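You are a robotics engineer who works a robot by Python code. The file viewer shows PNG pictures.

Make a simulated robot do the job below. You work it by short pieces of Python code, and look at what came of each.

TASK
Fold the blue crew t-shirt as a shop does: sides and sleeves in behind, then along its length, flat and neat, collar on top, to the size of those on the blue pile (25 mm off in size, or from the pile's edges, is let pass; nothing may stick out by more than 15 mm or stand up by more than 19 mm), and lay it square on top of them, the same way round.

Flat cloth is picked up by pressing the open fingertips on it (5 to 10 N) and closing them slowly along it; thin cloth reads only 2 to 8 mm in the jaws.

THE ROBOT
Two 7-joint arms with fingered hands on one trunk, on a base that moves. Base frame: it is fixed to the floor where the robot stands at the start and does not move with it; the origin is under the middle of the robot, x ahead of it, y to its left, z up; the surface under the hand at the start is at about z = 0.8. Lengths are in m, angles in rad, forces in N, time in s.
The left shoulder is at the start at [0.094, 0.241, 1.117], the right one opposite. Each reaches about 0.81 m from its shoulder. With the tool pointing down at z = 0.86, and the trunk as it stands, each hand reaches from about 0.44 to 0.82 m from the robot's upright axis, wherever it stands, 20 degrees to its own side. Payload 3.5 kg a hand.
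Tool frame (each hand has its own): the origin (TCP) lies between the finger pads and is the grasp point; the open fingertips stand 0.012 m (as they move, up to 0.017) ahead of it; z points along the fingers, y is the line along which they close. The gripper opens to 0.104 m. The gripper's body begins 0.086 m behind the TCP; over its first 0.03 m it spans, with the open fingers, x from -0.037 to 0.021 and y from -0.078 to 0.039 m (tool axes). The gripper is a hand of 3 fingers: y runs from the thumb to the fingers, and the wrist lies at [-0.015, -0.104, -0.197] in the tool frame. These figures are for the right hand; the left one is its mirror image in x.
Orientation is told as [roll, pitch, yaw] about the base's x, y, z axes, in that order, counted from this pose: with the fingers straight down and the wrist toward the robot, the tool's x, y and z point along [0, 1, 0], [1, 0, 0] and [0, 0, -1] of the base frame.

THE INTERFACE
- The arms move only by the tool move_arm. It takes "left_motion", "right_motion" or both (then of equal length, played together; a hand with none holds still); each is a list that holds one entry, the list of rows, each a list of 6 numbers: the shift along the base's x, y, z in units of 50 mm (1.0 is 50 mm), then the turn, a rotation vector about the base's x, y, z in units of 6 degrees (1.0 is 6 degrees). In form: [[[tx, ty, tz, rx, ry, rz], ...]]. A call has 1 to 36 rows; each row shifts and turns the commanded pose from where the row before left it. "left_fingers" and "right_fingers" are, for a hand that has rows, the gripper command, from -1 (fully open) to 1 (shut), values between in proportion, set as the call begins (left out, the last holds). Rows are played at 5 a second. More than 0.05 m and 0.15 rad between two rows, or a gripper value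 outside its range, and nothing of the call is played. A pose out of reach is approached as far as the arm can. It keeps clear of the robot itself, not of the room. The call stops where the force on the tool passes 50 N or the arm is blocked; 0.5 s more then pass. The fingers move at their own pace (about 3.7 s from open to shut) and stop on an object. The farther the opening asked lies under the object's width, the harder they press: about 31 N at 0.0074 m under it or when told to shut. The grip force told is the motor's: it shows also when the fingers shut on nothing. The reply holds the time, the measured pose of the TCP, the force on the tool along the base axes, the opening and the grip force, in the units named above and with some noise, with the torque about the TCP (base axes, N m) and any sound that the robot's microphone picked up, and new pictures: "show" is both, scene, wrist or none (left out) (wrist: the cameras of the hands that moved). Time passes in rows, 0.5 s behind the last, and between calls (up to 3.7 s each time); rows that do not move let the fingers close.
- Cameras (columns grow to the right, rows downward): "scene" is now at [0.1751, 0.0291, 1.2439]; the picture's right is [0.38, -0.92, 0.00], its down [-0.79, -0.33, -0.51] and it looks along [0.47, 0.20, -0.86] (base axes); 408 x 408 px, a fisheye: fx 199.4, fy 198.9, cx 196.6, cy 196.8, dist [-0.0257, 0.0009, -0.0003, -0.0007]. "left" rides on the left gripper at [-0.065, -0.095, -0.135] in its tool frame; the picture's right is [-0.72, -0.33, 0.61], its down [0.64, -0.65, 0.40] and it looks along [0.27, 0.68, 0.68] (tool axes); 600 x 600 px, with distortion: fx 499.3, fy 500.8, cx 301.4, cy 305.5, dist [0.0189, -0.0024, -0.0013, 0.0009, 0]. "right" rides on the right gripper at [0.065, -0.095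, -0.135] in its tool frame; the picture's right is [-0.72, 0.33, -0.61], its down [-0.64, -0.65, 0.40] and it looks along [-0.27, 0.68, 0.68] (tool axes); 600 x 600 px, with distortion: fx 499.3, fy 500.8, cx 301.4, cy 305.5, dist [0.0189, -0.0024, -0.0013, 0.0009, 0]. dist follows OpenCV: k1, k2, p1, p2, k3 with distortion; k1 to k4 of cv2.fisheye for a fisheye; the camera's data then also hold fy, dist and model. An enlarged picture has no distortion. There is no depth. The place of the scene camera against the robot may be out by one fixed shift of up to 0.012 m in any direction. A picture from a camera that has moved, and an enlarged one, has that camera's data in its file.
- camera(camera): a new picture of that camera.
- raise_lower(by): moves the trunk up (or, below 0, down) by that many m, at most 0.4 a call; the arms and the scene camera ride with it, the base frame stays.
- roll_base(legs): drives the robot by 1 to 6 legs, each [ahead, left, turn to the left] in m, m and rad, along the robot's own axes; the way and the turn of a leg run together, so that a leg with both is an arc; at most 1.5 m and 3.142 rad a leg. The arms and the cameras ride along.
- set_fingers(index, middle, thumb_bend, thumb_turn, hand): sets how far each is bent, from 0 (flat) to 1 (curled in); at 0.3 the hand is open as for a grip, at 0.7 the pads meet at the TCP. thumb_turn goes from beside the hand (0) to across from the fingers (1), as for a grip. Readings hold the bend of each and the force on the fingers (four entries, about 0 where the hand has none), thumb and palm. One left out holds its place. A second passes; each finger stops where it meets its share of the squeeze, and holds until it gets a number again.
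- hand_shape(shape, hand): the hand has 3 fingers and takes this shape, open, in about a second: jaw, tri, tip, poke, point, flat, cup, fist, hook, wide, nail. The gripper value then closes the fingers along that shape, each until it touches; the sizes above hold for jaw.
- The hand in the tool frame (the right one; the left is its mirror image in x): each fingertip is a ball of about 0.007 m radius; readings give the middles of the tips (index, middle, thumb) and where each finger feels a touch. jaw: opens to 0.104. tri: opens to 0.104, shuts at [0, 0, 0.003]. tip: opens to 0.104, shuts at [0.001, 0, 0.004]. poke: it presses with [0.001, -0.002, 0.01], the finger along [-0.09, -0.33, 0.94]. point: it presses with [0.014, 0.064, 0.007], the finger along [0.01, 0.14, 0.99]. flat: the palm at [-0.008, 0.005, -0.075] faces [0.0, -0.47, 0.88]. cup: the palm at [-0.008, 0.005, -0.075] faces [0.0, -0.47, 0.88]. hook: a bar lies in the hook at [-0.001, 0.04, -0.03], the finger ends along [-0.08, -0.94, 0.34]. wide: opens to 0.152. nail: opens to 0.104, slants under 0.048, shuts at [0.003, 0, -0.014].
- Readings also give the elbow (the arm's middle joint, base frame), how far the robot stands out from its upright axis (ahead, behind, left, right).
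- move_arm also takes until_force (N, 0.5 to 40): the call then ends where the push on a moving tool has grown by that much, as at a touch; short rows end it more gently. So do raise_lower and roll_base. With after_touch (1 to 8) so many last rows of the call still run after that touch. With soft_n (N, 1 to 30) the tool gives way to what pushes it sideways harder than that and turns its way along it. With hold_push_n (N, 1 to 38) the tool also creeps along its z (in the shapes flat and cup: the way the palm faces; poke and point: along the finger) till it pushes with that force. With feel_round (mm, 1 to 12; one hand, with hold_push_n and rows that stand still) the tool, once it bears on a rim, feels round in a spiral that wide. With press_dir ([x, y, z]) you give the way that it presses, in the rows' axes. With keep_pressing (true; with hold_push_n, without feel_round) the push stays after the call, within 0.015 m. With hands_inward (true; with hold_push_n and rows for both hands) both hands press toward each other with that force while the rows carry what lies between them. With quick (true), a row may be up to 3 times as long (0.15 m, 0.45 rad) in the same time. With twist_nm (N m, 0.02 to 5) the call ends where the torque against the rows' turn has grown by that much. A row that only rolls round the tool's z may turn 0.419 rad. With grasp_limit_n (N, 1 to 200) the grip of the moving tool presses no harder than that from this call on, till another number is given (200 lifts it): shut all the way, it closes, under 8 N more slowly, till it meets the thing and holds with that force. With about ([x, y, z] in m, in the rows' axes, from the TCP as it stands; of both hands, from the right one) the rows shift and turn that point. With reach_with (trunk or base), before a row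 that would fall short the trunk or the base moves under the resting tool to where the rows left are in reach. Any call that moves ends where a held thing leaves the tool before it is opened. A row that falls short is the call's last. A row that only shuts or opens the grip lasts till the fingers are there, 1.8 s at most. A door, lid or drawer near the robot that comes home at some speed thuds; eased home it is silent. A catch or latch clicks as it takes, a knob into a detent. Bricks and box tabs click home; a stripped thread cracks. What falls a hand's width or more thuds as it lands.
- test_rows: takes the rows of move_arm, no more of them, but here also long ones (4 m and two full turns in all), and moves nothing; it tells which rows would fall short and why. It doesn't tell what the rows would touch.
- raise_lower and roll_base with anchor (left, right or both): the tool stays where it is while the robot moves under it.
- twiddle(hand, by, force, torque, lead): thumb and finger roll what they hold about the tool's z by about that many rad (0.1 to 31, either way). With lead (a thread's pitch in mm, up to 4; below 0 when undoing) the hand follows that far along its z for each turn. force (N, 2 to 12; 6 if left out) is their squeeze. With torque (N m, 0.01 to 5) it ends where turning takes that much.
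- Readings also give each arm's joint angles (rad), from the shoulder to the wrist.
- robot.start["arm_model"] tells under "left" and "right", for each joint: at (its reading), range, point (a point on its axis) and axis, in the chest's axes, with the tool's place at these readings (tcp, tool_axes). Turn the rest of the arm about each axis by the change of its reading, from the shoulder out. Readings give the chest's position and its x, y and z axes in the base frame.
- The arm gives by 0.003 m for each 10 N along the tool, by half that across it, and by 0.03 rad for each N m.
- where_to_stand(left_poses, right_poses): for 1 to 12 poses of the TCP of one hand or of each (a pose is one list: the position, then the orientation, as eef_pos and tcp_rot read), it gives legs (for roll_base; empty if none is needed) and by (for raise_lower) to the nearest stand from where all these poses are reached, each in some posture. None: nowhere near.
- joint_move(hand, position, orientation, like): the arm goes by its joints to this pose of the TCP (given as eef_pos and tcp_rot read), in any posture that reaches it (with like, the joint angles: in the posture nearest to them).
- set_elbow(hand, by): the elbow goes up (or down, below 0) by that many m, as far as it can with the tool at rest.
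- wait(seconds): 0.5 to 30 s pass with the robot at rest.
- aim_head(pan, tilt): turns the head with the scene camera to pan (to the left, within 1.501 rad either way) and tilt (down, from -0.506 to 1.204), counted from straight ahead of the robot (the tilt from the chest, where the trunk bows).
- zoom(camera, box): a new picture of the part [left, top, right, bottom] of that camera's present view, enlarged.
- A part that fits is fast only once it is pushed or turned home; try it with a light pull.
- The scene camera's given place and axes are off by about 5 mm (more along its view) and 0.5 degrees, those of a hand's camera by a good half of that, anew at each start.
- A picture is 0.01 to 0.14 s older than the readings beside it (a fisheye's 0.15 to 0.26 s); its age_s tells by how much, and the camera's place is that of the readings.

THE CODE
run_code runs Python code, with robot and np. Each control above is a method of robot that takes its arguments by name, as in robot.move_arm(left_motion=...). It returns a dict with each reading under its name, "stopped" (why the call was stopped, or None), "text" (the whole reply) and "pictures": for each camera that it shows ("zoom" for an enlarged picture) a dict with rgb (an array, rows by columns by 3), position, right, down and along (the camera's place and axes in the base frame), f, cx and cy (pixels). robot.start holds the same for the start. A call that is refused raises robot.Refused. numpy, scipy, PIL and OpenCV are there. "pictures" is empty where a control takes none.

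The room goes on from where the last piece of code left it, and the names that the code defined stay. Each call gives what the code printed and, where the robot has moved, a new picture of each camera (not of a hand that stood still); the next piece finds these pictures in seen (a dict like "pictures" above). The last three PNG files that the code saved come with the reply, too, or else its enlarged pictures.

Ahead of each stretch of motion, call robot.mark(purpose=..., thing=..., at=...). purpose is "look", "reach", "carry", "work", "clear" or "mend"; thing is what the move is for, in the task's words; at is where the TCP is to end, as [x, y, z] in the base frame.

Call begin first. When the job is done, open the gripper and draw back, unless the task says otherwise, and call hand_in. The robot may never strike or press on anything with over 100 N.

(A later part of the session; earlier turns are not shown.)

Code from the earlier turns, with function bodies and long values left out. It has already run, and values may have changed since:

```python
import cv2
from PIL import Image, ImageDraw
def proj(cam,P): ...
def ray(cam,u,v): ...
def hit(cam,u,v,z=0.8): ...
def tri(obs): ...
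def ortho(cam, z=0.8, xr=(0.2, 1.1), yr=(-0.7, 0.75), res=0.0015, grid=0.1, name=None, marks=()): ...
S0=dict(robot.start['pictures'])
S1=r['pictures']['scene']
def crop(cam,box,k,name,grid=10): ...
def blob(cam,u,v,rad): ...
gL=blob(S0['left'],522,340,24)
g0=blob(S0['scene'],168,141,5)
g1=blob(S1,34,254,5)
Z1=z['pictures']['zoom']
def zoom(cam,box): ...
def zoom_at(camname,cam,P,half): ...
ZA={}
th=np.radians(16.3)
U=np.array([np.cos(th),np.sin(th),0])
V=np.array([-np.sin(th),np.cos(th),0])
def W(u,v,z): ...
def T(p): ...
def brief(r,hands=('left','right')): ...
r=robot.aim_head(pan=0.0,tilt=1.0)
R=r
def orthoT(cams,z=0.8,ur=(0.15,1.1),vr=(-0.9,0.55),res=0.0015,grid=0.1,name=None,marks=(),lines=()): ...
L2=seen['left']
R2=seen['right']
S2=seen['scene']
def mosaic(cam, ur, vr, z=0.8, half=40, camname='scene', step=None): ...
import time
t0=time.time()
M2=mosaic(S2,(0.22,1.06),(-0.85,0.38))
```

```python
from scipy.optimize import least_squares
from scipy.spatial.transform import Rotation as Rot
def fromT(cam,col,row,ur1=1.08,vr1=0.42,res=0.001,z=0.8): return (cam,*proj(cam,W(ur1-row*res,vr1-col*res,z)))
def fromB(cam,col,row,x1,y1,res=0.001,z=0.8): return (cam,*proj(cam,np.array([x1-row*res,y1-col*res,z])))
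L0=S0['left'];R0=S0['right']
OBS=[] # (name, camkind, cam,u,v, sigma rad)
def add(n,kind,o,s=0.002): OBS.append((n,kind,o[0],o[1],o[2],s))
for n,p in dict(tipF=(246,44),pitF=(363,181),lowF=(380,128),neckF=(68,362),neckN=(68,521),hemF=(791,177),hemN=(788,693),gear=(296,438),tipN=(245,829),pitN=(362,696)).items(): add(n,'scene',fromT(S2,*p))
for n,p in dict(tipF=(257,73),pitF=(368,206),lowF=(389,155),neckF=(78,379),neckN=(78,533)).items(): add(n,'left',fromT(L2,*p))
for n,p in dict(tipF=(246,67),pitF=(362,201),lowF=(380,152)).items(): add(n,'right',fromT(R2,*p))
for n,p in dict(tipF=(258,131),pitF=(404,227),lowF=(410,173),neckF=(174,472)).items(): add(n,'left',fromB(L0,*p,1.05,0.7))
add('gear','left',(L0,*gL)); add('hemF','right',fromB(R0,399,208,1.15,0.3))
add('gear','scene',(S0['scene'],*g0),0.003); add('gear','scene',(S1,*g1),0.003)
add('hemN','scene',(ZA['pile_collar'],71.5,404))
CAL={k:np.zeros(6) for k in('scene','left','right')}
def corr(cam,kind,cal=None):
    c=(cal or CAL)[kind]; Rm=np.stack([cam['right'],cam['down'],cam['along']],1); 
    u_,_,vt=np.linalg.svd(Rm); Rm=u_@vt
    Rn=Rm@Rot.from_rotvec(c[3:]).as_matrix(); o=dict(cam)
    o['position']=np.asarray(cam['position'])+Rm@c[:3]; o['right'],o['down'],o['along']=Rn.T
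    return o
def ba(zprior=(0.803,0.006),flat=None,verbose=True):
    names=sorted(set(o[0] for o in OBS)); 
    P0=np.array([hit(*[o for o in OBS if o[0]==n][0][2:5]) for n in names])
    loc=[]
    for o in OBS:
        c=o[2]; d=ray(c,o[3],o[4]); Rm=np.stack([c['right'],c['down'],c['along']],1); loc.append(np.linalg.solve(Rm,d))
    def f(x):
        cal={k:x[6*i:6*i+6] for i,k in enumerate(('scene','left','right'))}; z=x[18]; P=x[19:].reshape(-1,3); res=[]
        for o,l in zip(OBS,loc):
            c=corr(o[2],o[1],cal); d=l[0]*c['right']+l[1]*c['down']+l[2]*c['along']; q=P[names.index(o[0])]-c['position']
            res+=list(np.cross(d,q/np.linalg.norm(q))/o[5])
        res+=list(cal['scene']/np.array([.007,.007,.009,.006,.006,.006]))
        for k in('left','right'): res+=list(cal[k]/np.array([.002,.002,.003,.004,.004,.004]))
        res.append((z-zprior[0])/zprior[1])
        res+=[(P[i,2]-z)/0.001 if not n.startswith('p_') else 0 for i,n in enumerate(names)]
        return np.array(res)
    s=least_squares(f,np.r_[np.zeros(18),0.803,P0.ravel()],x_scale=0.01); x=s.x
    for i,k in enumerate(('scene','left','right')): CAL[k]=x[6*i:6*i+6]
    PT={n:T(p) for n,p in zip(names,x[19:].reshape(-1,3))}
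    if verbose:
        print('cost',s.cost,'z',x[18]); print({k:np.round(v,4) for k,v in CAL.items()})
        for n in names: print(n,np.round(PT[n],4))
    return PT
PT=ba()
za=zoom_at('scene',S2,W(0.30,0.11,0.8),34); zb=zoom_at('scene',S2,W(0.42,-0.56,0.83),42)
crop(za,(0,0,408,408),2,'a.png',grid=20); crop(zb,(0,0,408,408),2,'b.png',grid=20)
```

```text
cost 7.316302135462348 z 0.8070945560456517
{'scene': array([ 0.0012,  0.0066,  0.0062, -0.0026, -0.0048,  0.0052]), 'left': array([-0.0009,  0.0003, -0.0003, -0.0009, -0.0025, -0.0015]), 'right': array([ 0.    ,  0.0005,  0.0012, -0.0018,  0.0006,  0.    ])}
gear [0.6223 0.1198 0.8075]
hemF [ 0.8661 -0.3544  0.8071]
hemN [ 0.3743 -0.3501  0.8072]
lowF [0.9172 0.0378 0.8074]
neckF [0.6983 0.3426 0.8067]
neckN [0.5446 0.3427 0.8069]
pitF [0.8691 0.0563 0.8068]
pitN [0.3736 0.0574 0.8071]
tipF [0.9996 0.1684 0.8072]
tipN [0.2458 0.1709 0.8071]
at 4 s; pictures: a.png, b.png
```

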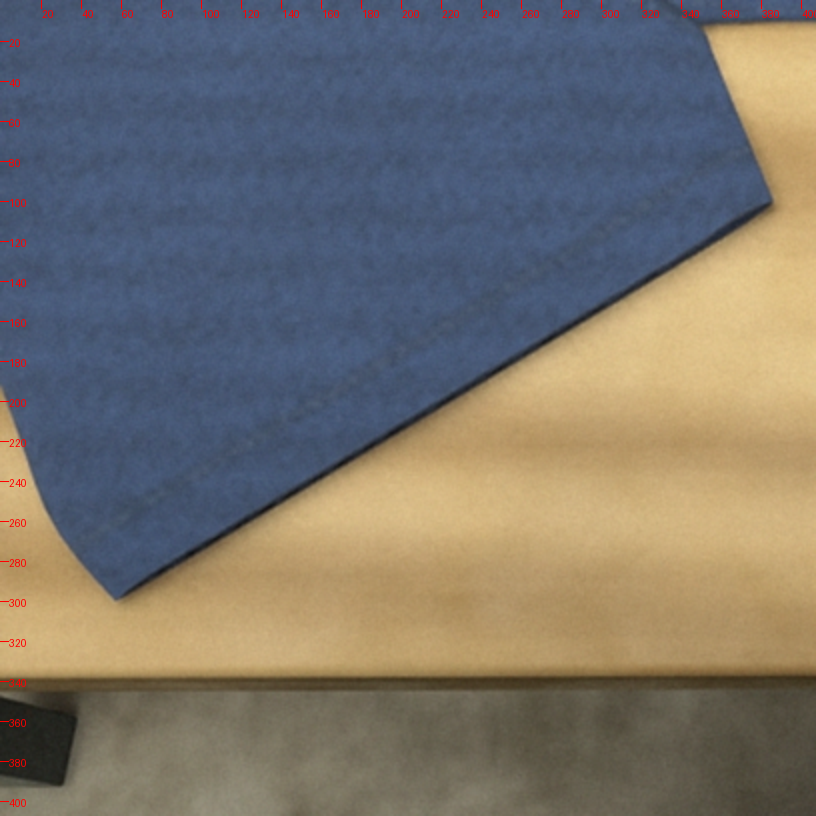

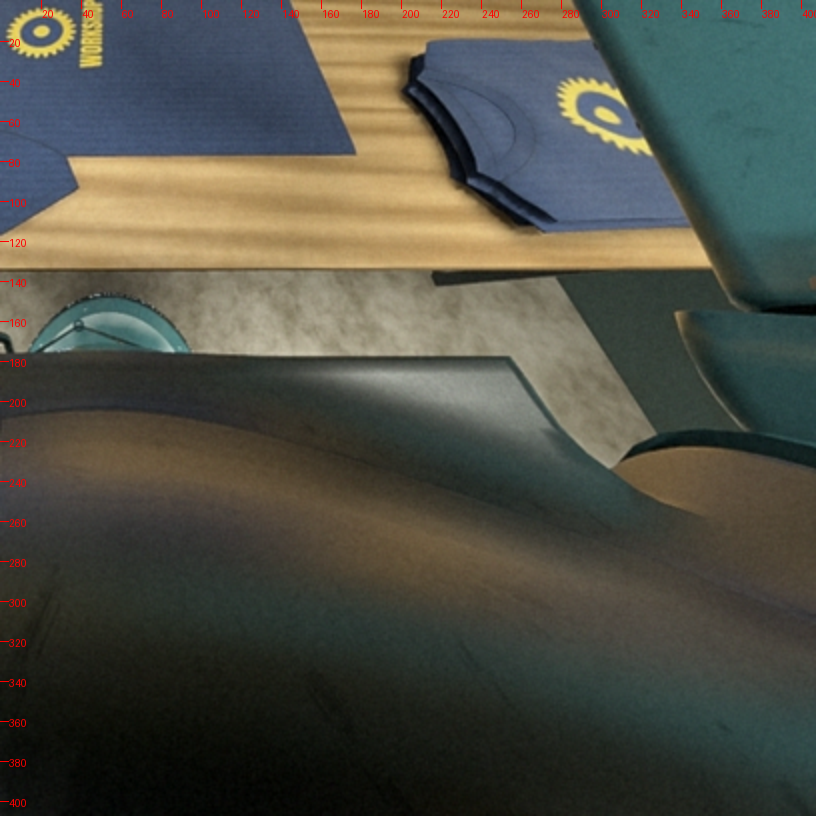

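```python
cA=corr(ZA['pile_collar'],'scene'); cB=corr(zb,'scene'); cP=corr(ZA['pile_print'],'scene')
fa=dict(shF=(20,115),nF=(52,190),nN=(236,286),shN=(370,283),g=blob(cA,312,73,20))
fb=dict(shF=(213,20),nF=(208,40),nN=(238,86),shN=(279,110),g=blob(cB,302,56,6))
for z in (0.83,0.84,0.85,0.86,0.87):
    a={k:T(hit(cA,*v,z)) for k,v in fa.items()}
    print(z,'neck',np.linalg.norm(a['nF']-a['nN']).round(4),'width',np.linalg.norm(a['shF']-a['shN']).round(4),'gear-neck',np.linalg.norm(a['g']-(a['nF']+a['nN'])/2).round(4),'end',T(hit(cP,122,114,z)).round(3))
for k in fa: 
    p,e=tri([(cA,*fa[k]),(cB,*fb[k])]); print(k,T(p).round(4),e)
orthoT([corr(Z1,'scene'),cP,cA],z=0.855,name='a.png',ur=(0.2,0.7),vr=(-0.95,-0.38),res=0.0007,grid=0.05)
crop(R0,(400,520,600,600),5,'b.png',grid=10)
```

```text
0.83 neck 0.1506 width 0.2898 gear-neck 0.2329 end [ 0.569 -0.861  0.83 ]
0.84 neck 0.1469 width 0.2828 gear-neck 0.2273 end [ 0.559 -0.842  0.84 ]
0.85 neck 0.1433 width 0.2758 gear-neck 0.2217 end [ 0.549 -0.824  0.85 ]
0.86 neck 0.1397 width 0.2688 gear-neck 0.2161 end [ 0.539 -0.805  0.86 ]
0.87 neck 0.1361 width 0.2619 gear-neck 0.2105 end [ 0.529 -0.787  0.87 ]
shF [ 0.549  -0.5024  0.8508] [0.0015939061341622626, 0.001593906134162274]
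nF [ 0.4784 -0.4566  0.8451] [0.0014447149863319004, 0.001444714986332223]
nN [ 0.3355 -0.4616  0.8421] [0.0009466918018362394, 0.0009466918018360146]
shN [ 0.2725 -0.5069  0.8512] [0.001032092574881585, 0.001032092574881595]
g [ 0.4171 -0.689   0.8416] [0.0006184658852123671, 0.0006184658852122759]
at 4 s; pictures: a.png, b.png
```

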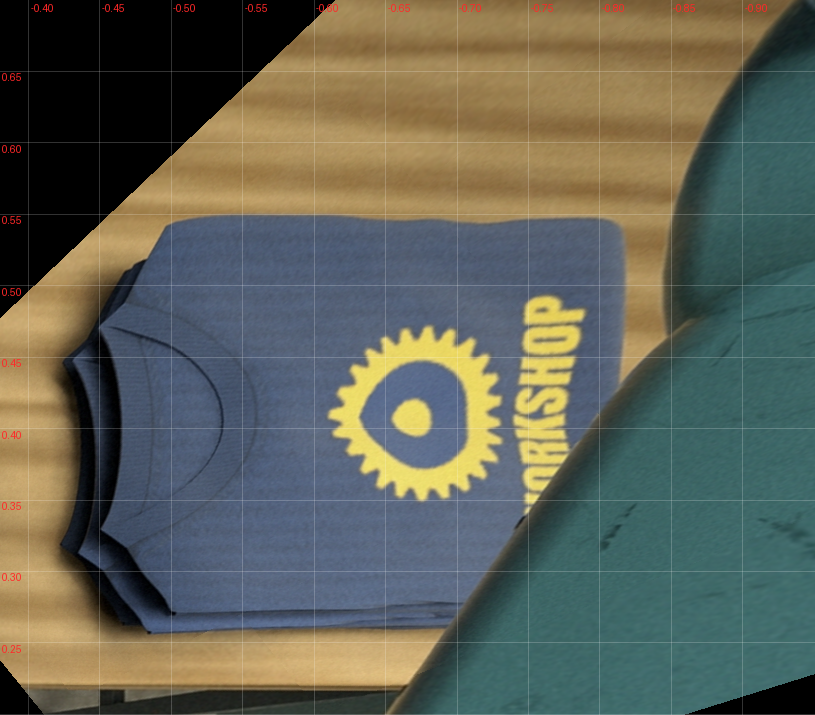

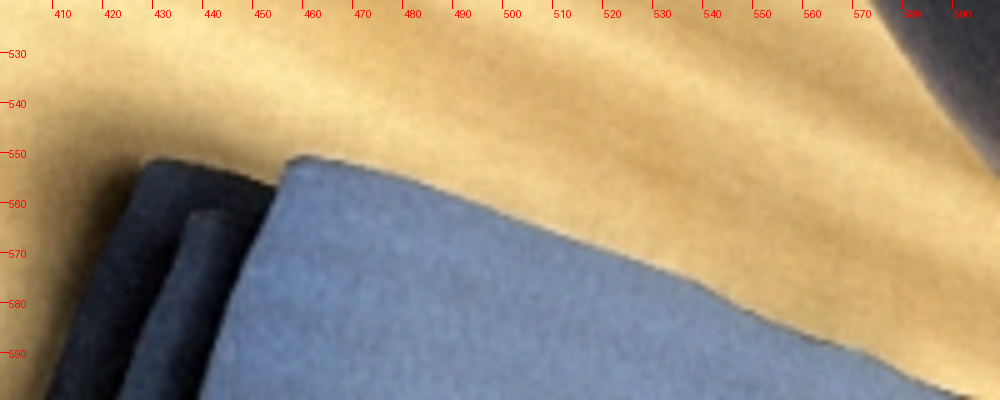

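```python
from scipy.interpolate import PchipInterpolator
def RT(tilt=0,yaw=0,roll=0):
    # tilt>0: fingers lean toward tool +y (away from the wrist); yaw relative to table frame; degrees
    return Rot.from_euler('z',th+np.radians(yaw))*Rot.from_euler('y',-np.radians(tilt))*Rot.from_euler('x',np.radians(roll))
def cur(h,r=None):
    r=r or R; return np.array(r[h+'_eef_pos']),Rot.from_euler('xyz',r[h+'_tcp_rot'])
CMD={h:cur(h) for h in('left','right')}
def mkrows(start,wps,ease=True):
    # wps: list of (pos, Rot, nrows); smooth path through them
    P=[start[0]]+[w[0] for w in wps]; Q=[start[1]]+[w[1] for w in wps]; ts=np.r_[0,np.cumsum([w[2] for w in wps])]
    rv=np.array([(q*Q[0].inv()).as_rotvec() for q in Q]); Y=np.c_[np.array(P),rv]
    if ease:
        f=PchipInterpolator(np.r_[-1,ts,ts[-1]+1],np.r_[Y[:1],Y,Y[-1:]])
        Z=f(np.arange(ts[-1]+1))
    else: Z=np.stack([np.interp(np.arange(ts[-1]+1),ts,Y[:,i]) for i in range(6)],1)
    rows=[]
    for a,b in zip(Z[:-1],Z[1:]):
        d=(Rot.from_rotvec(b[3:])*Rot.from_rotvec(a[3:]).inv()).as_rotvec()
        rows.append([float(x) for x in np.r_[(b[:3]-a[:3])/0.05,d/np.radians(6)]])
    return rows
def test(left=None,right=None):
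    kw={}
    if left: kw['left_motion']=[mkrows(CMD['left'],left)]
    if right: kw['right_motion']=[mkrows(CMD['right'],right)]
    t=robot.test_rows(**kw); print(t['text'])
def go(left=None,right=None,ease=True,quiet=False,**kw):
    global R
    for h,w in(('left',left),('right',right)):
        if w:
            rows=mkrows(CMD[h],w,ease); a=np.array(rows)
            assert np.linalg.norm(a[:,:3],axis=1).max()<=1.0 and np.linalg.norm(a[:,3:],axis=1).max()<=1.43,(h,np.linalg.norm(a[:,:3],axis=1).max(),np.linalg.norm(a[:,3:],axis=1).max())
            kw[h+'_motion']=[rows]
    R=robot.move_arm(**kw)
    for h,w in(('left',left),('right',right)):
        if w:
            c=cur(h)
            if R['stopped'] or 'hold_push_n' in kw or np.linalg.norm(c[0]-w[-1][0])>0.006: CMD[h]=c
            else: CMD[h]=(w[-1][0],w[-1][1])
    if not quiet: brief(R,[h for h,w in(('left',left),('right',right)) if w])
    return R
vL,vR=0.275,-0.325
for un,tl in((0.44,25),(0.40,25),(0.37,20),(0.37,0)):
    print('--',un,tl)
    f=lambda v:[(W(0.4815,v,0.82),RT(),6),(W(0.66,v,1.06),RT(),6),(W(un+0.1,v,0.92),RT(tl),6),(W(un,v,0.835),RT(tl),6)]
    test(f(vL),f(vR))
for uf,tl in((0.72,0),(0.72,-20),(0.68,-20),(0.65,-20)):
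    print('-- far',uf,tl)
    f=lambda v:[(W(uf,v,0.82),RT(),6),(W(uf-0.22,v,1.06),RT(),6),(W(uf-0.1,v,0.92),RT(tl),6),(W(uf+0.02,v,0.835),RT(tl),6)]
    test(f(vL),f(vR))
```

```text
-- 0.44 25
left hand would fall short: row 23, 24 (row 23: joint 4 at its end (1 is at the shoulder); short by 0.017 m and 0.0 rad; the last pose is in reach with the trunk moved by 0.05 m; with reach_with the robot looks for a place from which the rows are in reach)
left fingertips at the last pose, as now bent (base frame): [[0.399, 0.397, 0.857], [0.395, 0.413, 0.856], [0.295, 0.373, 0.808]]
right fingertips at the last pose, as now bent (base frame): [[0.564, -0.168, 0.857], [0.57, -0.184, 0.856], [0.463, -0.203, 0.808]]
-- 0.4 25
left hand would fall short: row 19, 20, 21, 22, 23, 24 (row 19: joint 4 at its end (1 is at the shoulder); short by 0.015 m and 0.0 rad; the last pose is in reach with the trunk moved by 0.05 m; with reach_with the robot looks for a place from which the rows are in reach)
right hand would fall short: row 19, 20, 21, 22, 23, 24 (row 19: joint 5 at its end (1 is at the shoulder); short by 0.026 m and 0.0 rad; the last pose is in reach with the trunk moved by 0.05 m; with reach_with the robot looks for a place from which the rows are in reach)
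left fingertips at the last pose, as now bent (base frame): [[0.36, 0.385, 0.857], [0.357, 0.402, 0.856], [0.256, 0.361, 0.808]]
right fingertips at the last pose, as now bent (base frame): [[0.525, -0.179, 0.857], [0.531, -0.195, 0.856], [0.425, -0.215, 0.808]]
-- 0.37 20
left hand would fall short: row 18, 19, 20, 21, 22, 23, 24 (row 18: joint 4 at its end (1 is at the shoulder); short by 0.019 m and 0.017 rad; the last pose is in reach with the trunk moved by 0.1 m; with reach_with the robot looks for a place from which the rows are in reach)
right hand would fall short: row 19, 20, 21, 22, 23, 24 (row 19: joint 4 at its end (1 is at the shoulder); short by 0.024 m and 0.0 rad; the last pose is in reach with the trunk moved by 0.05 m; with reach_with the robot looks for a place from which the rows are in reach)
left fingertips at the last pose, as now bent (base frame): [[0.333, 0.377, 0.852], [0.329, 0.394, 0.852], [0.225, 0.352, 0.813]]
right fingertips at the last pose, as now bent (base frame): [[0.498, -0.187, 0.852], [0.504, -0.203, 0.851], [0.394, -0.224, 0.813]]
-- 0.37 0
left hand would fall short: row 21, 22, 23, 24 (row 21: joint 4 at its end (1 is at the shoulder); short by 0.027 m and 0.0 rad; the last pose is in reach with the trunk moved by 0.05 m; with reach_with the robot looks for a place from which the rows are in reach)
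right hand would fall short: row 22, 23, 24 (row 22: joint 4 at its end (1 is at the shoulder); short by 0.022 m and 0.0 rad; the last pose is in reach with the trunk moved by 0.05 m; with reach_with the robot looks for a place from which the rows are in reach)
left fingertips at the last pose, as now bent (base frame): [[0.335, 0.378, 0.832], [0.332, 0.395, 0.831], [0.221, 0.351, 0.833]]
right fingertips at the last pose, as now bent (base frame): [[0.5, -0.186, 0.832], [0.506, -0.202, 0.831], [0.39, -0.225, 0.833]]
-- far 0.72 0
left hand would fall short: row 6, 7, 22, 23, 24 (row 6: joint 1, 2 at its end (1 is at the shoulder); short by 0.03 m and 0.0 rad; another posture of the arm reaches the last pose; with reach_with the robot looks for a place from which the rows are in reach)
left fingertips at the last pose, as now bent (base frame): [[0.691, 0.482, 0.832], [0.688, 0.498, 0.831], [0.577, 0.455, 0.833]]
right fingertips at the last pose, as now bent (base frame): [[0.856, -0.083, 0.832], [0.862, -0.099, 0.831], [0.746, -0.121, 0.833]]
-- far 0.72 -20
left hand would fall short: row 6, 7, 20, 21, 22, 23, 24 (row 6: joint 1, 2 at its end (1 is at the shoulder); short by 0.03 m and 0.0 rad; the last pose is in reach with the trunk moved by -0.1 m; with reach_with the robot looks for a place from which the rows are in reach)
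right hand would fall short: row 21, 22, 23, 24 (row 21: joint 7 at its end (1 is at the shoulder); short by 0.008 m and 0.0 rad; the last pose is in reach with the trunk moved by -0.15 m; with reach_with the robot looks for a place from which the rows are in reach)
left fingertips at the last pose, as now bent (base frame): [[0.687, 0.48, 0.813], [0.683, 0.497, 0.811], [0.58, 0.456, 0.853]]
right fingertips at the last pose, as now bent (base frame): [[0.852, -0.084, 0.812], [0.857, -0.1, 0.811], [0.748, -0.12, 0.853]]
-- far 0.68 -20
left hand would fall short: row 21, 22, 23, 24 (row 21: joint 1, 2 at its end (1 is at the shoulder); short by 0.014 m and 0.0 rad; another posture of the arm reaches the last pose; with reach_with the robot looks for a place from which the rows are in reach)
right hand would fall short: row 23, 24 (row 23: joint 7 at its end (1 is at the shoulder); short by 0.008 m and 0.0 rad; the last pose is in reach with the trunk moved by -0.15 m; with reach_with the robot looks for a place from which the rows are in reach)
left fingertips at the last pose, as now bent (base frame): [[0.649, 0.469, 0.813], [0.644, 0.486, 0.811], [0.542, 0.444, 0.853]]
right fingertips at the last pose, as now bent (base frame): [[0.814, -0.095, 0.812], [0.819, -0.111, 0.811], [0.71, -0.132, 0.853]]
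-- far 0.65 -20
left hand would fall short: row 22, 23, 24 (row 22: joint 1, 2 at its end (1 is at the shoulder); short by 0.011 m and 0.0 rad; another posture of the arm reaches the last pose; with reach_with the robot looks for a place from which the rows are in reach)
left fingertips at the last pose, as now bent (base frame): [[0.62, 0.461, 0.813], [0.616, 0.477, 0.811], [0.513, 0.436, 0.853]]
right fingertips at the last pose, as now bent (base frame): [[0.785, -0.104, 0.812], [0.79, -0.12, 0.811], [0.681, -0.14, 0.853]]
at 4 s; pictures: scene
```

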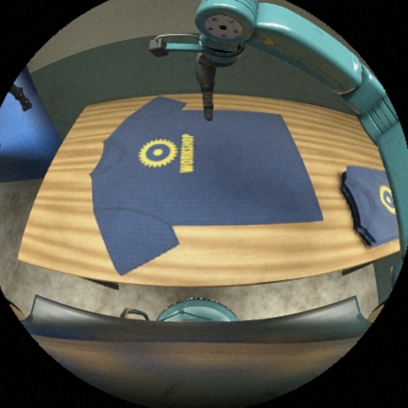

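```python
AM=robot.start['arm_model']
def FK(h,q,full=False):
    m=AM[h]; Rm=np.eye(3); t=np.zeros(3); pts=[];axs=[]
    for i in range(7):
        p=Rm@np.array(m['point'][i])+t; a=Rm@np.array(m['axis'][i]); a/=np.linalg.norm(a); pts.append(p); axs.append(a)
        Ri=Rot.from_rotvec(a*(q[i]-m['at'][i])).as_matrix(); Rm=Ri@Rm; t=Ri@(t-p)+p
    p=Rm@np.array(m['tcp'])+t; A=Rm@np.array(m['tool_axes']).T
    return (p,A,np.array(pts),np.array(axs)) if full else (p,A)
A0=np.array([[0,1,0],[1,0,0],[0,0,-1.]]).T
def chest(r=None,du=0,dv=0,dz=0,dyaw=0):
    r=r or R; c=np.array(r['chest position']); C=np.array(r['chest axes']).T
    b=np.array(list(r['robot x, y, heading'][:2])+[0]); Rz=Rot.from_euler('z',dyaw).as_matrix()
    return b+Rz@(c-b)+W(du,dv,dz),Rz@C
def IK(h,pos,rot,q0,ch,wm=0.02,it=150):
    c,C=ch; p_=C.T@(pos-c); A_=C.T@rot.as_matrix()@A0; rg=np.array(AM[h]['range']); q=np.array(q0,float); mid=rg.mean(1); hw=(rg[:,1]-rg[:,0])/2
    for k in range(it):
        p,A,pts,axs=FK(h,q,True); e=np.r_[p_-p,0.3*Rot.from_matrix(A_@A.T).as_rotvec()]
        J=np.r_[np.cross(axs,p-pts).T,0.3*axs.T]; Ji=J.T@np.linalg.inv(J@J.T+1e-4*np.eye(6))
        g=-((q-mid)/hw)**5*wm*(k<it-20)
        dq=Ji@e+(np.eye(7)-Ji@J)@g; dq*=min(1,0.3/np.abs(dq).max()); q=np.clip(q+dq,rg[:,0]+.02,rg[:,1]-.02)
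        if np.linalg.norm(e)<1e-4 and (k>=it-20 or wm==0): break
    p,A,pts,axs=FK(h,q,True); err=np.linalg.norm(np.r_[p_-p,0.3*Rot.from_matrix(A_@A.T).as_rotvec()])
    return q,err,float(np.min(np.minimum(q-rg[:,0],rg[:,1]-q))),T(c+C@pts[3])
ch=chest()
for h in('left','right'):
    p,A=FK(h,R[h+'_joint angles']); print(ch[0]+ch[1]@p,R[h+'_eef_pos'],Rot.from_matrix(ch[1]@A@A0.T).as_euler('xyz'))
rng=np.random.default_rng(0)
for h,v in(('left',vL),('right',vR)):
    rg=np.array(AM[h]['range']); sols=[]
    for k in range(24):
        q,e,m,el=IK(h,W(0.56,v,0.83),RT(),rng.uniform(rg[:,0],rg[:,1]),ch,wm=0.2,it=120)
        if e<1e-3 and not any(np.abs(q-s).max()<0.5 for s in sols): sols.append(q); print(h,q.round(2),round(m,2),el.round(2))
```

```text
[0.31205099 0.46091744 1.12269794] [0.3121, 0.4611, 1.1229] [-0.00097621 -0.00123479  0.28516693]
[0.53177448 0.12995948 1.03343973] [0.5318, 0.13, 1.0332] [ 0.00034723 -0.00054492  0.28323693]
left [ 1.52  1.05 -1.55  1.94 -2.33  1.07 -2.05] 0.53 [0.26 0.49 1.07]
left [-0.88  2.33  0.59  1.94  0.82 -0.67  1.57] 0.23 [0.3  0.45 1.2 ]
left [ 0.88  0.87 -0.7   1.94  0.66 -1.36  0.75] 0.58 [0.24 0.46 0.97]
left [ 1.34  1.04 -1.32  1.94  0.78 -1.14  1.01] 0.57 [0.26 0.49 1.05]
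right [ 1.37  1.15 -1.36  1.89  0.86 -1.01  0.91] 0.62 [ 0.23 -0.5   1.06]
right [ 2.17 -0.38  2.4   1.89  2.24  0.85  1.26] 0.02 [ 0.37 -0.15  1.21]
right [-0.81  2.25  0.48  1.89  0.86 -0.56  1.44] 0.32 [ 0.28 -0.47  1.2 ]
right [-0.81  2.24  0.49  1.89 -2.28  0.56 -1.71] 0.32 [ 0.28 -0.47  1.2 ]
right [ 0.62  0.66 -0.2   1.89  0.57 -1.49  0.35] 0.52 [ 0.22 -0.42  0.91]
at 4 s; pictures: none, as the robot has not moved
```

```python
qA=np.array([1.34,1.04,-1.32,1.94,0.78,-1.14,1.01]); qB=np.array([1.52,1.05,-1.55,1.94,-2.33,1.07,-2.05])
for h,v,q0 in(('left',vL,qA),('right',vR,qB),('right',vR,qA)):
    print(h,q0[4])
    for z,tl in((0.82,0),(0.835,25),(0.835,-25),(1.06,0),(1.06,20),(1.06,-20)):
        s=''
        for u in(0.38,0.42,0.46,0.5,0.56,0.62,0.66,0.70,0.74,0.78):
            q,e,m,el=IK(h,W(u,v,z),RT(tl),q0,ch,wm=0.2,it=60); s+=f' {u}:'+(f'{m:.2f}' if e<1e-3 else ' -- ')
        print(z,tl,s)
```

```text
left 0.78
0.82 0  0.38: --  0.42:0.05 0.46:0.19 0.5:0.34 0.56:0.59 0.62:0.86 0.66:0.96 0.7:1.01 0.74:0.80 0.78: -- 
0.835 25  0.38: --  0.42: --  0.46:0.04 0.5:0.16 0.56:0.37 0.62:0.60 0.66:0.77 0.7:0.97 0.74:1.10 0.78:0.96
0.835 -25  0.38:0.20 0.42:0.35 0.46:0.52 0.5:0.61 0.56:0.63 0.62:0.64 0.66:0.65 0.7: --  0.74: --  0.78: -- 
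1.06 0  0.38: --  0.42:0.12 0.46:0.26 0.5:0.40 0.56:0.52 0.62:0.57 0.66:0.60 0.7:0.64 0.74:0.69 0.78: -- 
1.06 20  0.38: --  0.42: --  0.46: --  0.5:0.11 0.56:0.33 0.62:0.57 0.66:0.75 0.7:0.84 0.74:0.91 0.78:0.96
1.06 -20  0.38:0.24 0.42:0.28 0.46:0.31 0.5:0.34 0.56:0.38 0.62:0.39 0.66:0.39 0.7: --  0.74: --  0.78: -- 
right -2.33
0.82 0  0.38: --  0.42:0.11 0.46:0.24 0.5:0.39 0.56:0.58 0.62:0.70 0.66:0.62 0.7:0.45 0.74:0.18 0.78: -- 
0.835 25  0.38: --  0.42: --  0.46: --  0.5: --  0.56: --  0.62: --  0.66: --  0.7:0.06 0.74:0.15 0.78:0.30
0.835 -25  0.38:0.25 0.42:0.40 0.46:0.56 0.5:0.58 0.56:0.44 0.62:0.25 0.66:0.04 0.7: --  0.74: --  0.78: -- 
1.06 0  0.38:0.06 0.42:0.18 0.46:0.31 0.5:0.45 0.56:0.58 0.62:0.47 0.66:0.37 0.7:0.24 0.74:0.03 0.78: -- 
1.06 20  0.38: --  0.42: --  0.46:0.03 0.5:0.16 0.56:0.38 0.62:0.62 0.66:0.68 0.7:0.61 0.74:0.51 0.78:0.34
1.06 -20  0.38:0.21 0.42:0.25 0.46:0.30 0.5:0.34 0.56:0.40 0.62:0.21 0.66: --  0.7: --  0.74: --  0.78: -- 
right 0.78
0.82 0  0.38: --  0.42:0.11 0.46:0.24 0.5:0.39 0.56:0.63 0.62:0.91 0.66:1.02 0.7:1.06 0.74:0.72 0.78: -- 
0.835 25  0.38: --  0.42: --  0.46:0.09 0.5:0.21 0.56:0.41 0.62:0.64 0.66:0.82 0.7:1.01 0.74:1.17 0.78:0.95
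0.835 -25  0.38:0.25 0.42:0.40 0.46:0.56 0.5:0.64 0.56:0.64 0.62:0.65 0.66:0.63 0.7: --  0.74: --  0.78: -- 
1.06 0  0.38:0.06 0.42:0.18 0.46:0.31 0.5:0.45 0.56:0.54 0.62:0.59 0.66:0.62 0.7:0.65 0.74:0.61 0.78: -- 
1.06 20  0.38: --  0.42: --  0.46:0.03 0.5:0.16 0.56:0.38 0.62:0.62 0.66:0.80 0.7:0.91 0.74:0.96 0.78:0.95
1.06 -20  0.38:0.20 0.42:0.24 0.46:0.28 0.5:0.32 0.56:0.36 0.62:0.38 0.66:0.38 0.7: --  0.74: --  0.78: --
at 4 s; pictures: none, as the robot has not moved
```

```python
chb=chest(du=-0.11)
for h,v in(('left',vL),('right',vR)):
    q1,e,m,el=IK(h,W(0.4815,v,0.93),RT(),qA,chb,wm=0.2,it=100); q0=np.array(R[h+'_joint angles']); print(h,q1.round(2),e,m,el.round(2))
    for s in np.linspace(0,1,9):
        p,A,pts,axs=FK(h,q0+(q1-q0)*s,True); c,C=chb; sx=0.065 if h=='right' else -0.065
        print('  ',T(c+C@p).round(2),'z',T(C@A[:,2]).round(2),'cam',T(c+C@(p+A@np.array([sx,-.095,-.135]))).round(2),'el',T(c+C@pts[3]).round(2))
```

```text
left [ 1.6   0.99 -1.3   1.84  1.02 -1.28  0.88] 4.0958857547214115e-08 0.6693029633161351 [0.17 0.48 1.09]
   [0.32 0.35 1.12] z [ 0. -0. -1.] cam [0.22 0.29 1.26] el [0.01 0.53 1.21]
   [0.33 0.39 1.1 ] z [ 0.02 -0.08 -1.  ] cam [0.24 0.33 1.24] el [0.   0.54 1.17]
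   [0.35 0.41 1.07] z [ 0.02 -0.16 -0.99] cam [0.26 0.35 1.21] el [0.01 0.54 1.14]
   [0.36 0.41 1.03] z [ 0.02 -0.22 -0.97] cam [0.28 0.36 1.18] el [0.02 0.54 1.11]
   [0.39 0.4  1.  ] z [ 0.01 -0.26 -0.97] cam [0.31 0.35 1.15] el [0.04 0.54 1.09]
   [0.41 0.37 0.97] z [-0.02 -0.26 -0.97] cam [0.33 0.33 1.12] el [0.07 0.53 1.07]
   [0.44 0.34 0.95] z [-0.03 -0.22 -0.98] cam [0.36 0.29 1.1 ] el [0.11 0.51 1.07]
   [0.46 0.3  0.94] z [-0.03 -0.13 -0.99] cam [0.37 0.25 1.08] el [0.14 0.5  1.07]
   [0.48 0.27 0.93] z [-0. -0. -1.] cam [0.39 0.21 1.07] el [0.17 0.48 1.09]
right [ 1.55  1.08 -1.24  1.8   1.07 -1.22  0.74] 3.208335427553685e-08 0.7134687159528179 [ 0.15 -0.49  1.09]
   [ 0.44 -0.02  1.03] z [ 0.  0. -1.] cam [0.34 0.04 1.17] el [ 0.28 -0.3   1.15]
   [0.39 0.04 1.03] z [-0.32  0.52 -0.79] cam [0.36 0.03 1.21] el [ 0.27 -0.33  1.14]
   [0.36 0.08 1.09] z [-0.41  0.88 -0.22] cam [ 0.4  -0.02  1.24] el [ 0.26 -0.36  1.13]
   [0.39 0.07 1.18] z [-0.1   0.92  0.39] cam [ 0.45 -0.09  1.23] el [ 0.25 -0.39  1.12]
   [0.48 0.01 1.23] z [0.47 0.61 0.63] cam [ 0.48 -0.16  1.18] el [ 0.23 -0.41  1.11]
   [ 0.56 -0.09  1.21] z [0.92 0.17 0.35] cam [ 0.48 -0.21  1.11] el [ 0.21 -0.44  1.1 ]
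   [ 0.6  -0.2   1.13] z [ 0.95 -0.15 -0.26] cam [ 0.44 -0.23  1.07] el [ 0.19 -0.46  1.09]
   [ 0.57 -0.28  1.02] z [ 0.57 -0.2  -0.8 ] cam [ 0.4  -0.24  1.06] el [ 0.17 -0.48  1.09]
   [ 0.48 -0.32  0.93] z [-0. -0. -1.] cam [ 0.39 -0.26  1.07] el [ 0.15 -0.49  1.09]
at 4 s; pictures: none, as the robot has not moved
```

```python
def jm(h,pos,rot,like):
    global R
    R=robot.joint_move(hand=h,position=[float(x) for x in pos],orientation=[float(x) for x in rot.as_euler('xyz')],like=[float(x) for x in like])
    CMD[h]=cur(h); brief(R,[h])
def base(legs,**kw):
    global R
    R=robot.roll_base(legs=legs,**kw); brief(R)
    for h in CMD: CMD[h]=cur(h)
robot.mark(purpose='reach',thing='blue t-shirt, near fold line at hem and shoulder',at=list(W(0.4815,vR,0.82)))
base([[-0.11,0,0]])
jm('right',W(0.4815,vR,0.92),RT(),[1.55,1.08,-1.24,1.8,1.07,-1.22,0.74])
robot.mark(purpose='reach',thing='blue t-shirt, near fold line at the shoulder',at=list(W(0.4815,vL,0.82)))
jm('left',W(0.4815,vL,0.92),RT(),[1.6,0.99,-1.3,1.84,1.02,-1.28,0.88])
```

```text
t 6.1 stopped None base [-0.1043, -0.0318, 0.29] chest [-0.0319, -0.0092, 1.121]
left T [0.3205 0.3564 1.1227] rot [0.0, -0.002, 0.29] F [-0.3, -0.1, -0.7] w 0.1036 gf 0.0 ff [0.0, 0.0, 0.0, 0.0, 0.1, 0.0] elbow [0.014 0.529 1.206] q [0.112, 1.815, 0.724, 2.124, 1.707, -1.449, 0.71]
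right T [ 0.4398 -0.0228  1.033 ] rot [0.0, 0.0, 0.288] F [0.0, -0.9, -0.4] w 0.1037 gf 0.1 ff [0.0, 0.1, 0.0, 0.1, 0.0, 0.1] elbow [ 0.282 -0.302  1.154] q [1.878, 0.3, -1.314, 1.74, -2.075, 1.721, -1.808]
t 10.5 stopped None base [-0.1047, -0.0319, 0.29] chest [-0.0326, -0.0093, 1.1208]
right T [ 0.4808 -0.325   0.9194] rot [0.0, 0.0, 0.286] F [0.0, -0.1, 0.0] w 0.1038 gf 0.0 ff [0.0, 0.1, 0.1, 0.1, 0.0, 0.0] elbow [ 0.146 -0.496  1.081] q [1.497, 1.094, -1.211, 1.817, 1.049, -1.213, 0.744]
t 13.9 stopped None base [-0.1047, -0.0319, 0.29] chest [-0.0332, -0.0096, 1.1219]
left T [0.4809 0.2751 0.9203] rot [0.002, -0.002, 0.29] F [0.2, 0.9, 0.1] w 0.1036 gf 0.1 ff [0.0, 0.0, 0.0, 0.0, 0.0, 0.0] elbow [0.171 0.476 1.08 ] q [1.532, 0.977, -1.257, 1.852, 0.979, -1.288, 0.883]
at 14 s; pictures: scene, right, left
```

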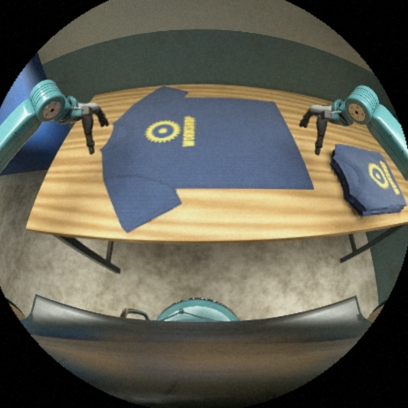

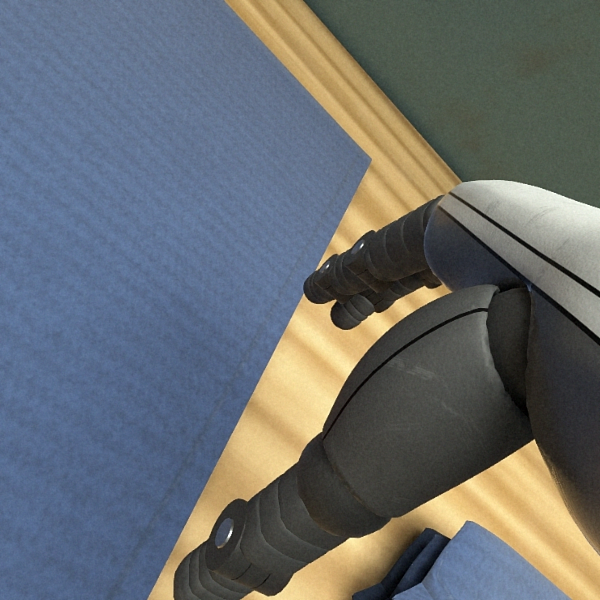

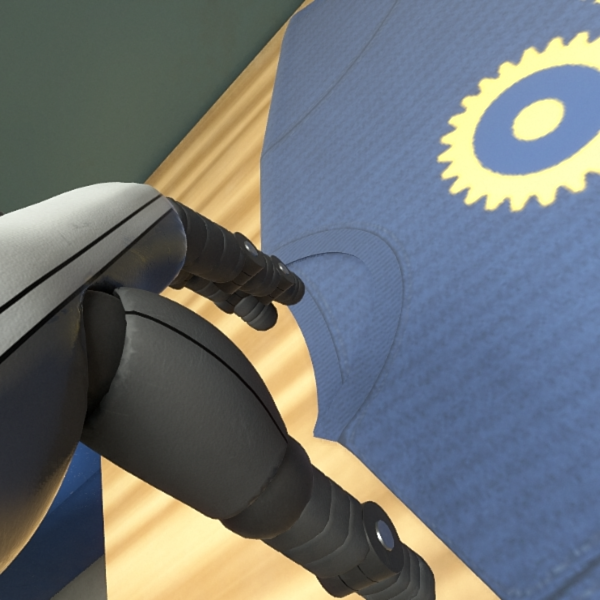

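```python
S3=seen['scene'];L3=seen['left'];R3=seen['right']
add('gear','left',(L3,*blob(L3,538,119,30))); add('neckN','left',(L3,314.5,435)); add('hemF','right',(R3,371.5,159.5))
zg=zoom_at('scene',S3,W(0.622,0.12,0.807),34); p=proj(corr(zg,'scene'),W(*PT['gear'])); add('gear','scene',(zg,*blob(zg,*p,28)))
PT=ba()
zp=zoom('scene',[325,135,405,220]); print(zp['f'])
zp2=zoom('scene',[325,140,385,200]); print(zp2['f'])
zr=zoom('right',[330,480,600,600]); print(zr['f'],zr['rgb'].shape)
crop(zp,(0,0,408,408),2,'a.png',grid=20)
crop(R3,(330,500,600,600),4,'b.png',grid=10)
orthoT([corr(S3,'scene'),corr(zp,'scene')],z=0.847,name='c.png',ur=(0.2,0.7),vr=(-0.95,-0.38),res=0.0007,grid=0.05)
```

```text
cost 8.122977266207208 z 0.8047372199308221
{'scene': array([ 0.0014,  0.0067,  0.0068, -0.0022, -0.0042,  0.0058]), 'left': array([-0.0016,  0.0004,  0.001 , -0.0001, -0.0027, -0.0015]), 'right': array([ 0.0004,  0.0003,  0.0013, -0.0019,  0.0016, -0.0002])}
gear [0.6248 0.1195 0.8053]
hemF [ 0.8699 -0.3576  0.8046]
hemN [ 0.3752 -0.3521  0.8048]
lowF [0.9213 0.0372 0.8051]
neckF [0.7012 0.3436 0.8044]
neckN [0.5468 0.3434 0.8044]
pitF [0.8729 0.0559 0.8044]
pitN [0.3749 0.0571 0.8047]
tipF [1.0041 0.1685 0.8049]
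tipN [0.2466 0.1712 0.8047]
173.3
526.2
1119.8 (600, 600, 3)
at 14 s; pictures: a.png, b.png, c.png
```

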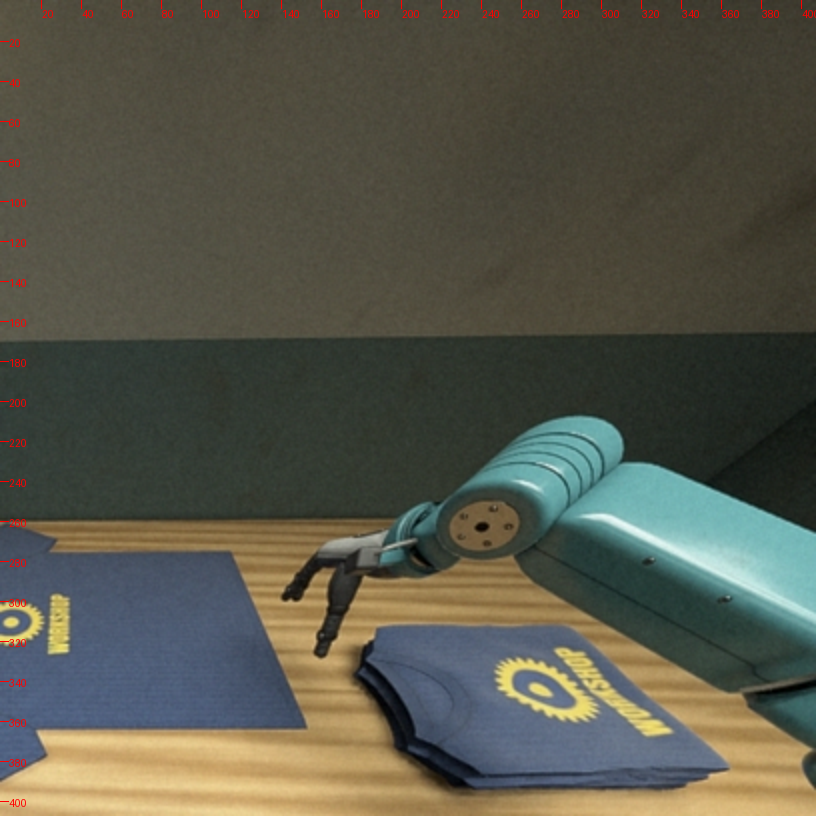

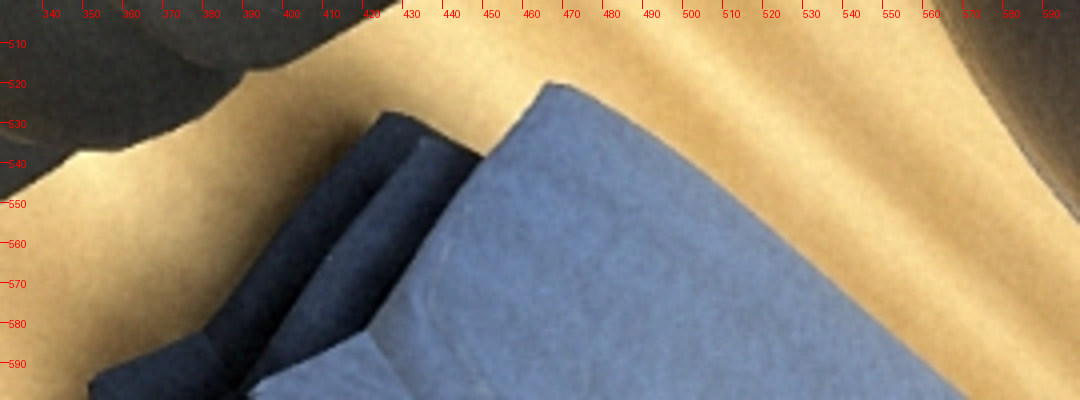

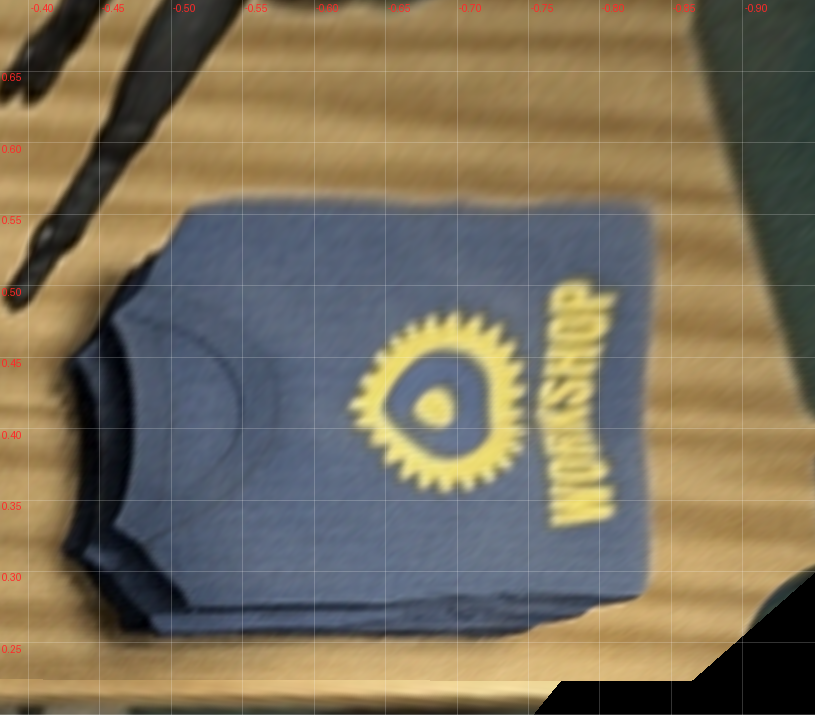

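```python
robot.mark(purpose='reach',thing='blue t-shirt, near fold line',at=list(W(0.482,vL,0.818)))
go([(W(0.482,vL,0.829),RT(),9)],[(W(0.482,vR,0.829),RT(),9)],left_fingers=0.0,right_fingers=0.0)
print(R['left_fingertips'],R['right_fingertips'])
def still(h,n): return [(CMD[h][0],CMD[h][1],n)]
go(still('left',7),still('right',7),hold_push_n=7)
print(R['left_fingertips'],R['right_fingertips'])
```

```text
t 16.0 stopped None base [-0.1047, -0.0319, 0.29] chest [-0.033, -0.0094, 1.1218]
left T [0.4818 0.2745 0.8283] rot [0.0, -0.002, 0.279] F [-0.2, 0.1, 0.2] w 0.0508 gf 0.1 ff [0.1, 0.1, 0.0, 0.0, 0.1, 0.1] elbow [0.165 0.472 1.043] q [1.346, 0.956, -1.306, 1.798, 0.806, -1.11, 0.934]
right T [ 0.4821 -0.3253  0.8298] rot [-0.002, -0.002, 0.286] F [-0.1, -0.8, 0.1] w 0.0517 gf 0.1 ff [0.0, 0.0, 0.0, 0.0, 0.1, 0.0] elbow [ 0.142 -0.491  1.048] q [1.302, 1.066, -1.246, 1.761, 0.881, -1.03, 0.803]
["left joints allow a turn about the tool's z of: [2.094, -2.443]", "right joints allow a turn about the tool's z of: [2.443, -1.92]"]
[[-0.0055, 0.0327, 0.0039], [0.0117, 0.0324, 0.0031], [-0.0005, -0.034, 0.0034]] [[0.0052, 0.0332, 0.0041], [-0.0112, 0.0326, 0.0035], [0.0001, -0.0337, 0.0032]]
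t 17.9 stopped None base [-0.1047, -0.0319, 0.29] chest [-0.0342, -0.0098, 1.1221]
left T [0.4822 0.2745 0.8133] rot [0.0, -0.005, 0.281] F [-0.8, 0.3, 6.7] w 0.0515 gf 0.0 ff [0.1, 0.0, 0.1, 0.1, 0.0, 0.0] elbow [0.164 0.47  1.036] q [1.314, 0.946, -1.311, 1.775, 0.773, -1.077, 0.944]
right T [ 0.4827 -0.3248  0.8138] rot [0.0, -0.005, 0.286] F [-0.4, -0.2, 6.9] w 0.0518 gf 0.2 ff [0.1, 0.0, 0.1, 0.1, 0.0, 0.0] elbow [ 0.143 -0.488  1.041] q [1.267, 1.051, -1.251, 1.737, 0.85, -0.993, 0.815]
["left joints allow a turn about the tool's z of: [1.92, -2.443]", "right joints allow a turn about the tool's z of: [2.443, -1.745]"]
[[-0.0055, 0.0327, 0.0039], [0.0108, 0.0327, 0.0038], [-0.0005, -0.034, 0.0034]] [[0.0052, 0.0332, 0.0041], [-0.0108, 0.033, 0.0037], [0.0001, -0.0337, 0.0032]]
at 18 s; pictures: scene, right, left
```

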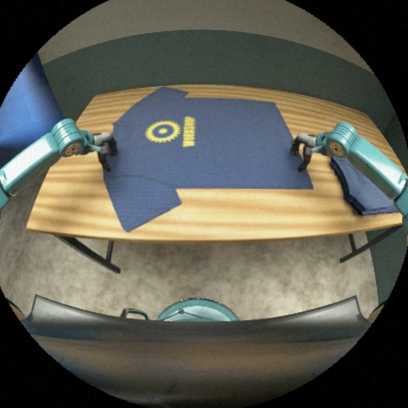

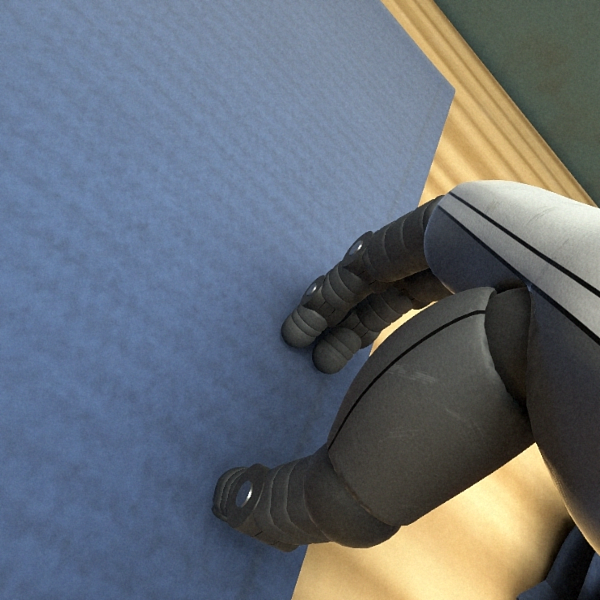

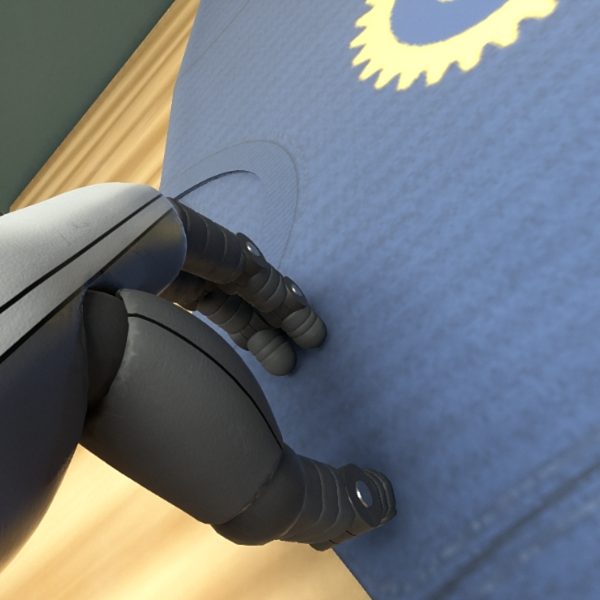

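```python
go(still('left',13),still('right',13),hold_push_n=7,left_fingers=1.0,right_fingers=1.0)
print(R['left_fingertips'],R['right_fingertips'])
```

```text
t 23.3 stopped None base [-0.1047, -0.0319, 0.29] chest [-0.0341, -0.0099, 1.122]
left T [0.4826 0.2739 0.8136] rot [-0.004, -0.002, 0.279] F [0.3, -1.2, 6.8] w 0.0 gf 31.1 ff [0.0, 0.0, 0.0, 0.0, 0.1, 0.1] elbow [0.165 0.469 1.035] q [1.314, 0.944, -1.309, 1.772, 0.78, -1.077, 0.939]
right T [ 0.4828 -0.3247  0.8138] rot [0.0, -0.005, 0.286] F [-1.3, -1.4, 6.9] w 0.0 gf 30.8 ff [0.0, 0.0, 0.0, 0.0, 0.0, 0.1] elbow [ 0.143 -0.488  1.041] q [1.269, 1.051, -1.251, 1.737, 0.85, -0.997, 0.815]
["left joints allow a turn about the tool's z of: [1.92, -2.443]", "right joints allow a turn about the tool's z of: [2.443, -1.745]"]
[[-0.0062, 0.0027, 0.0043], [0.0101, 0.0053, 0.0038], [0.0, -0.0119, 0.0043]] [[0.0073, 0.0021, 0.0041], [-0.0125, -0.0009, 0.0024], [0.0003, -0.0107, 0.0034]]
at 23 s; pictures: scene, right, left
```

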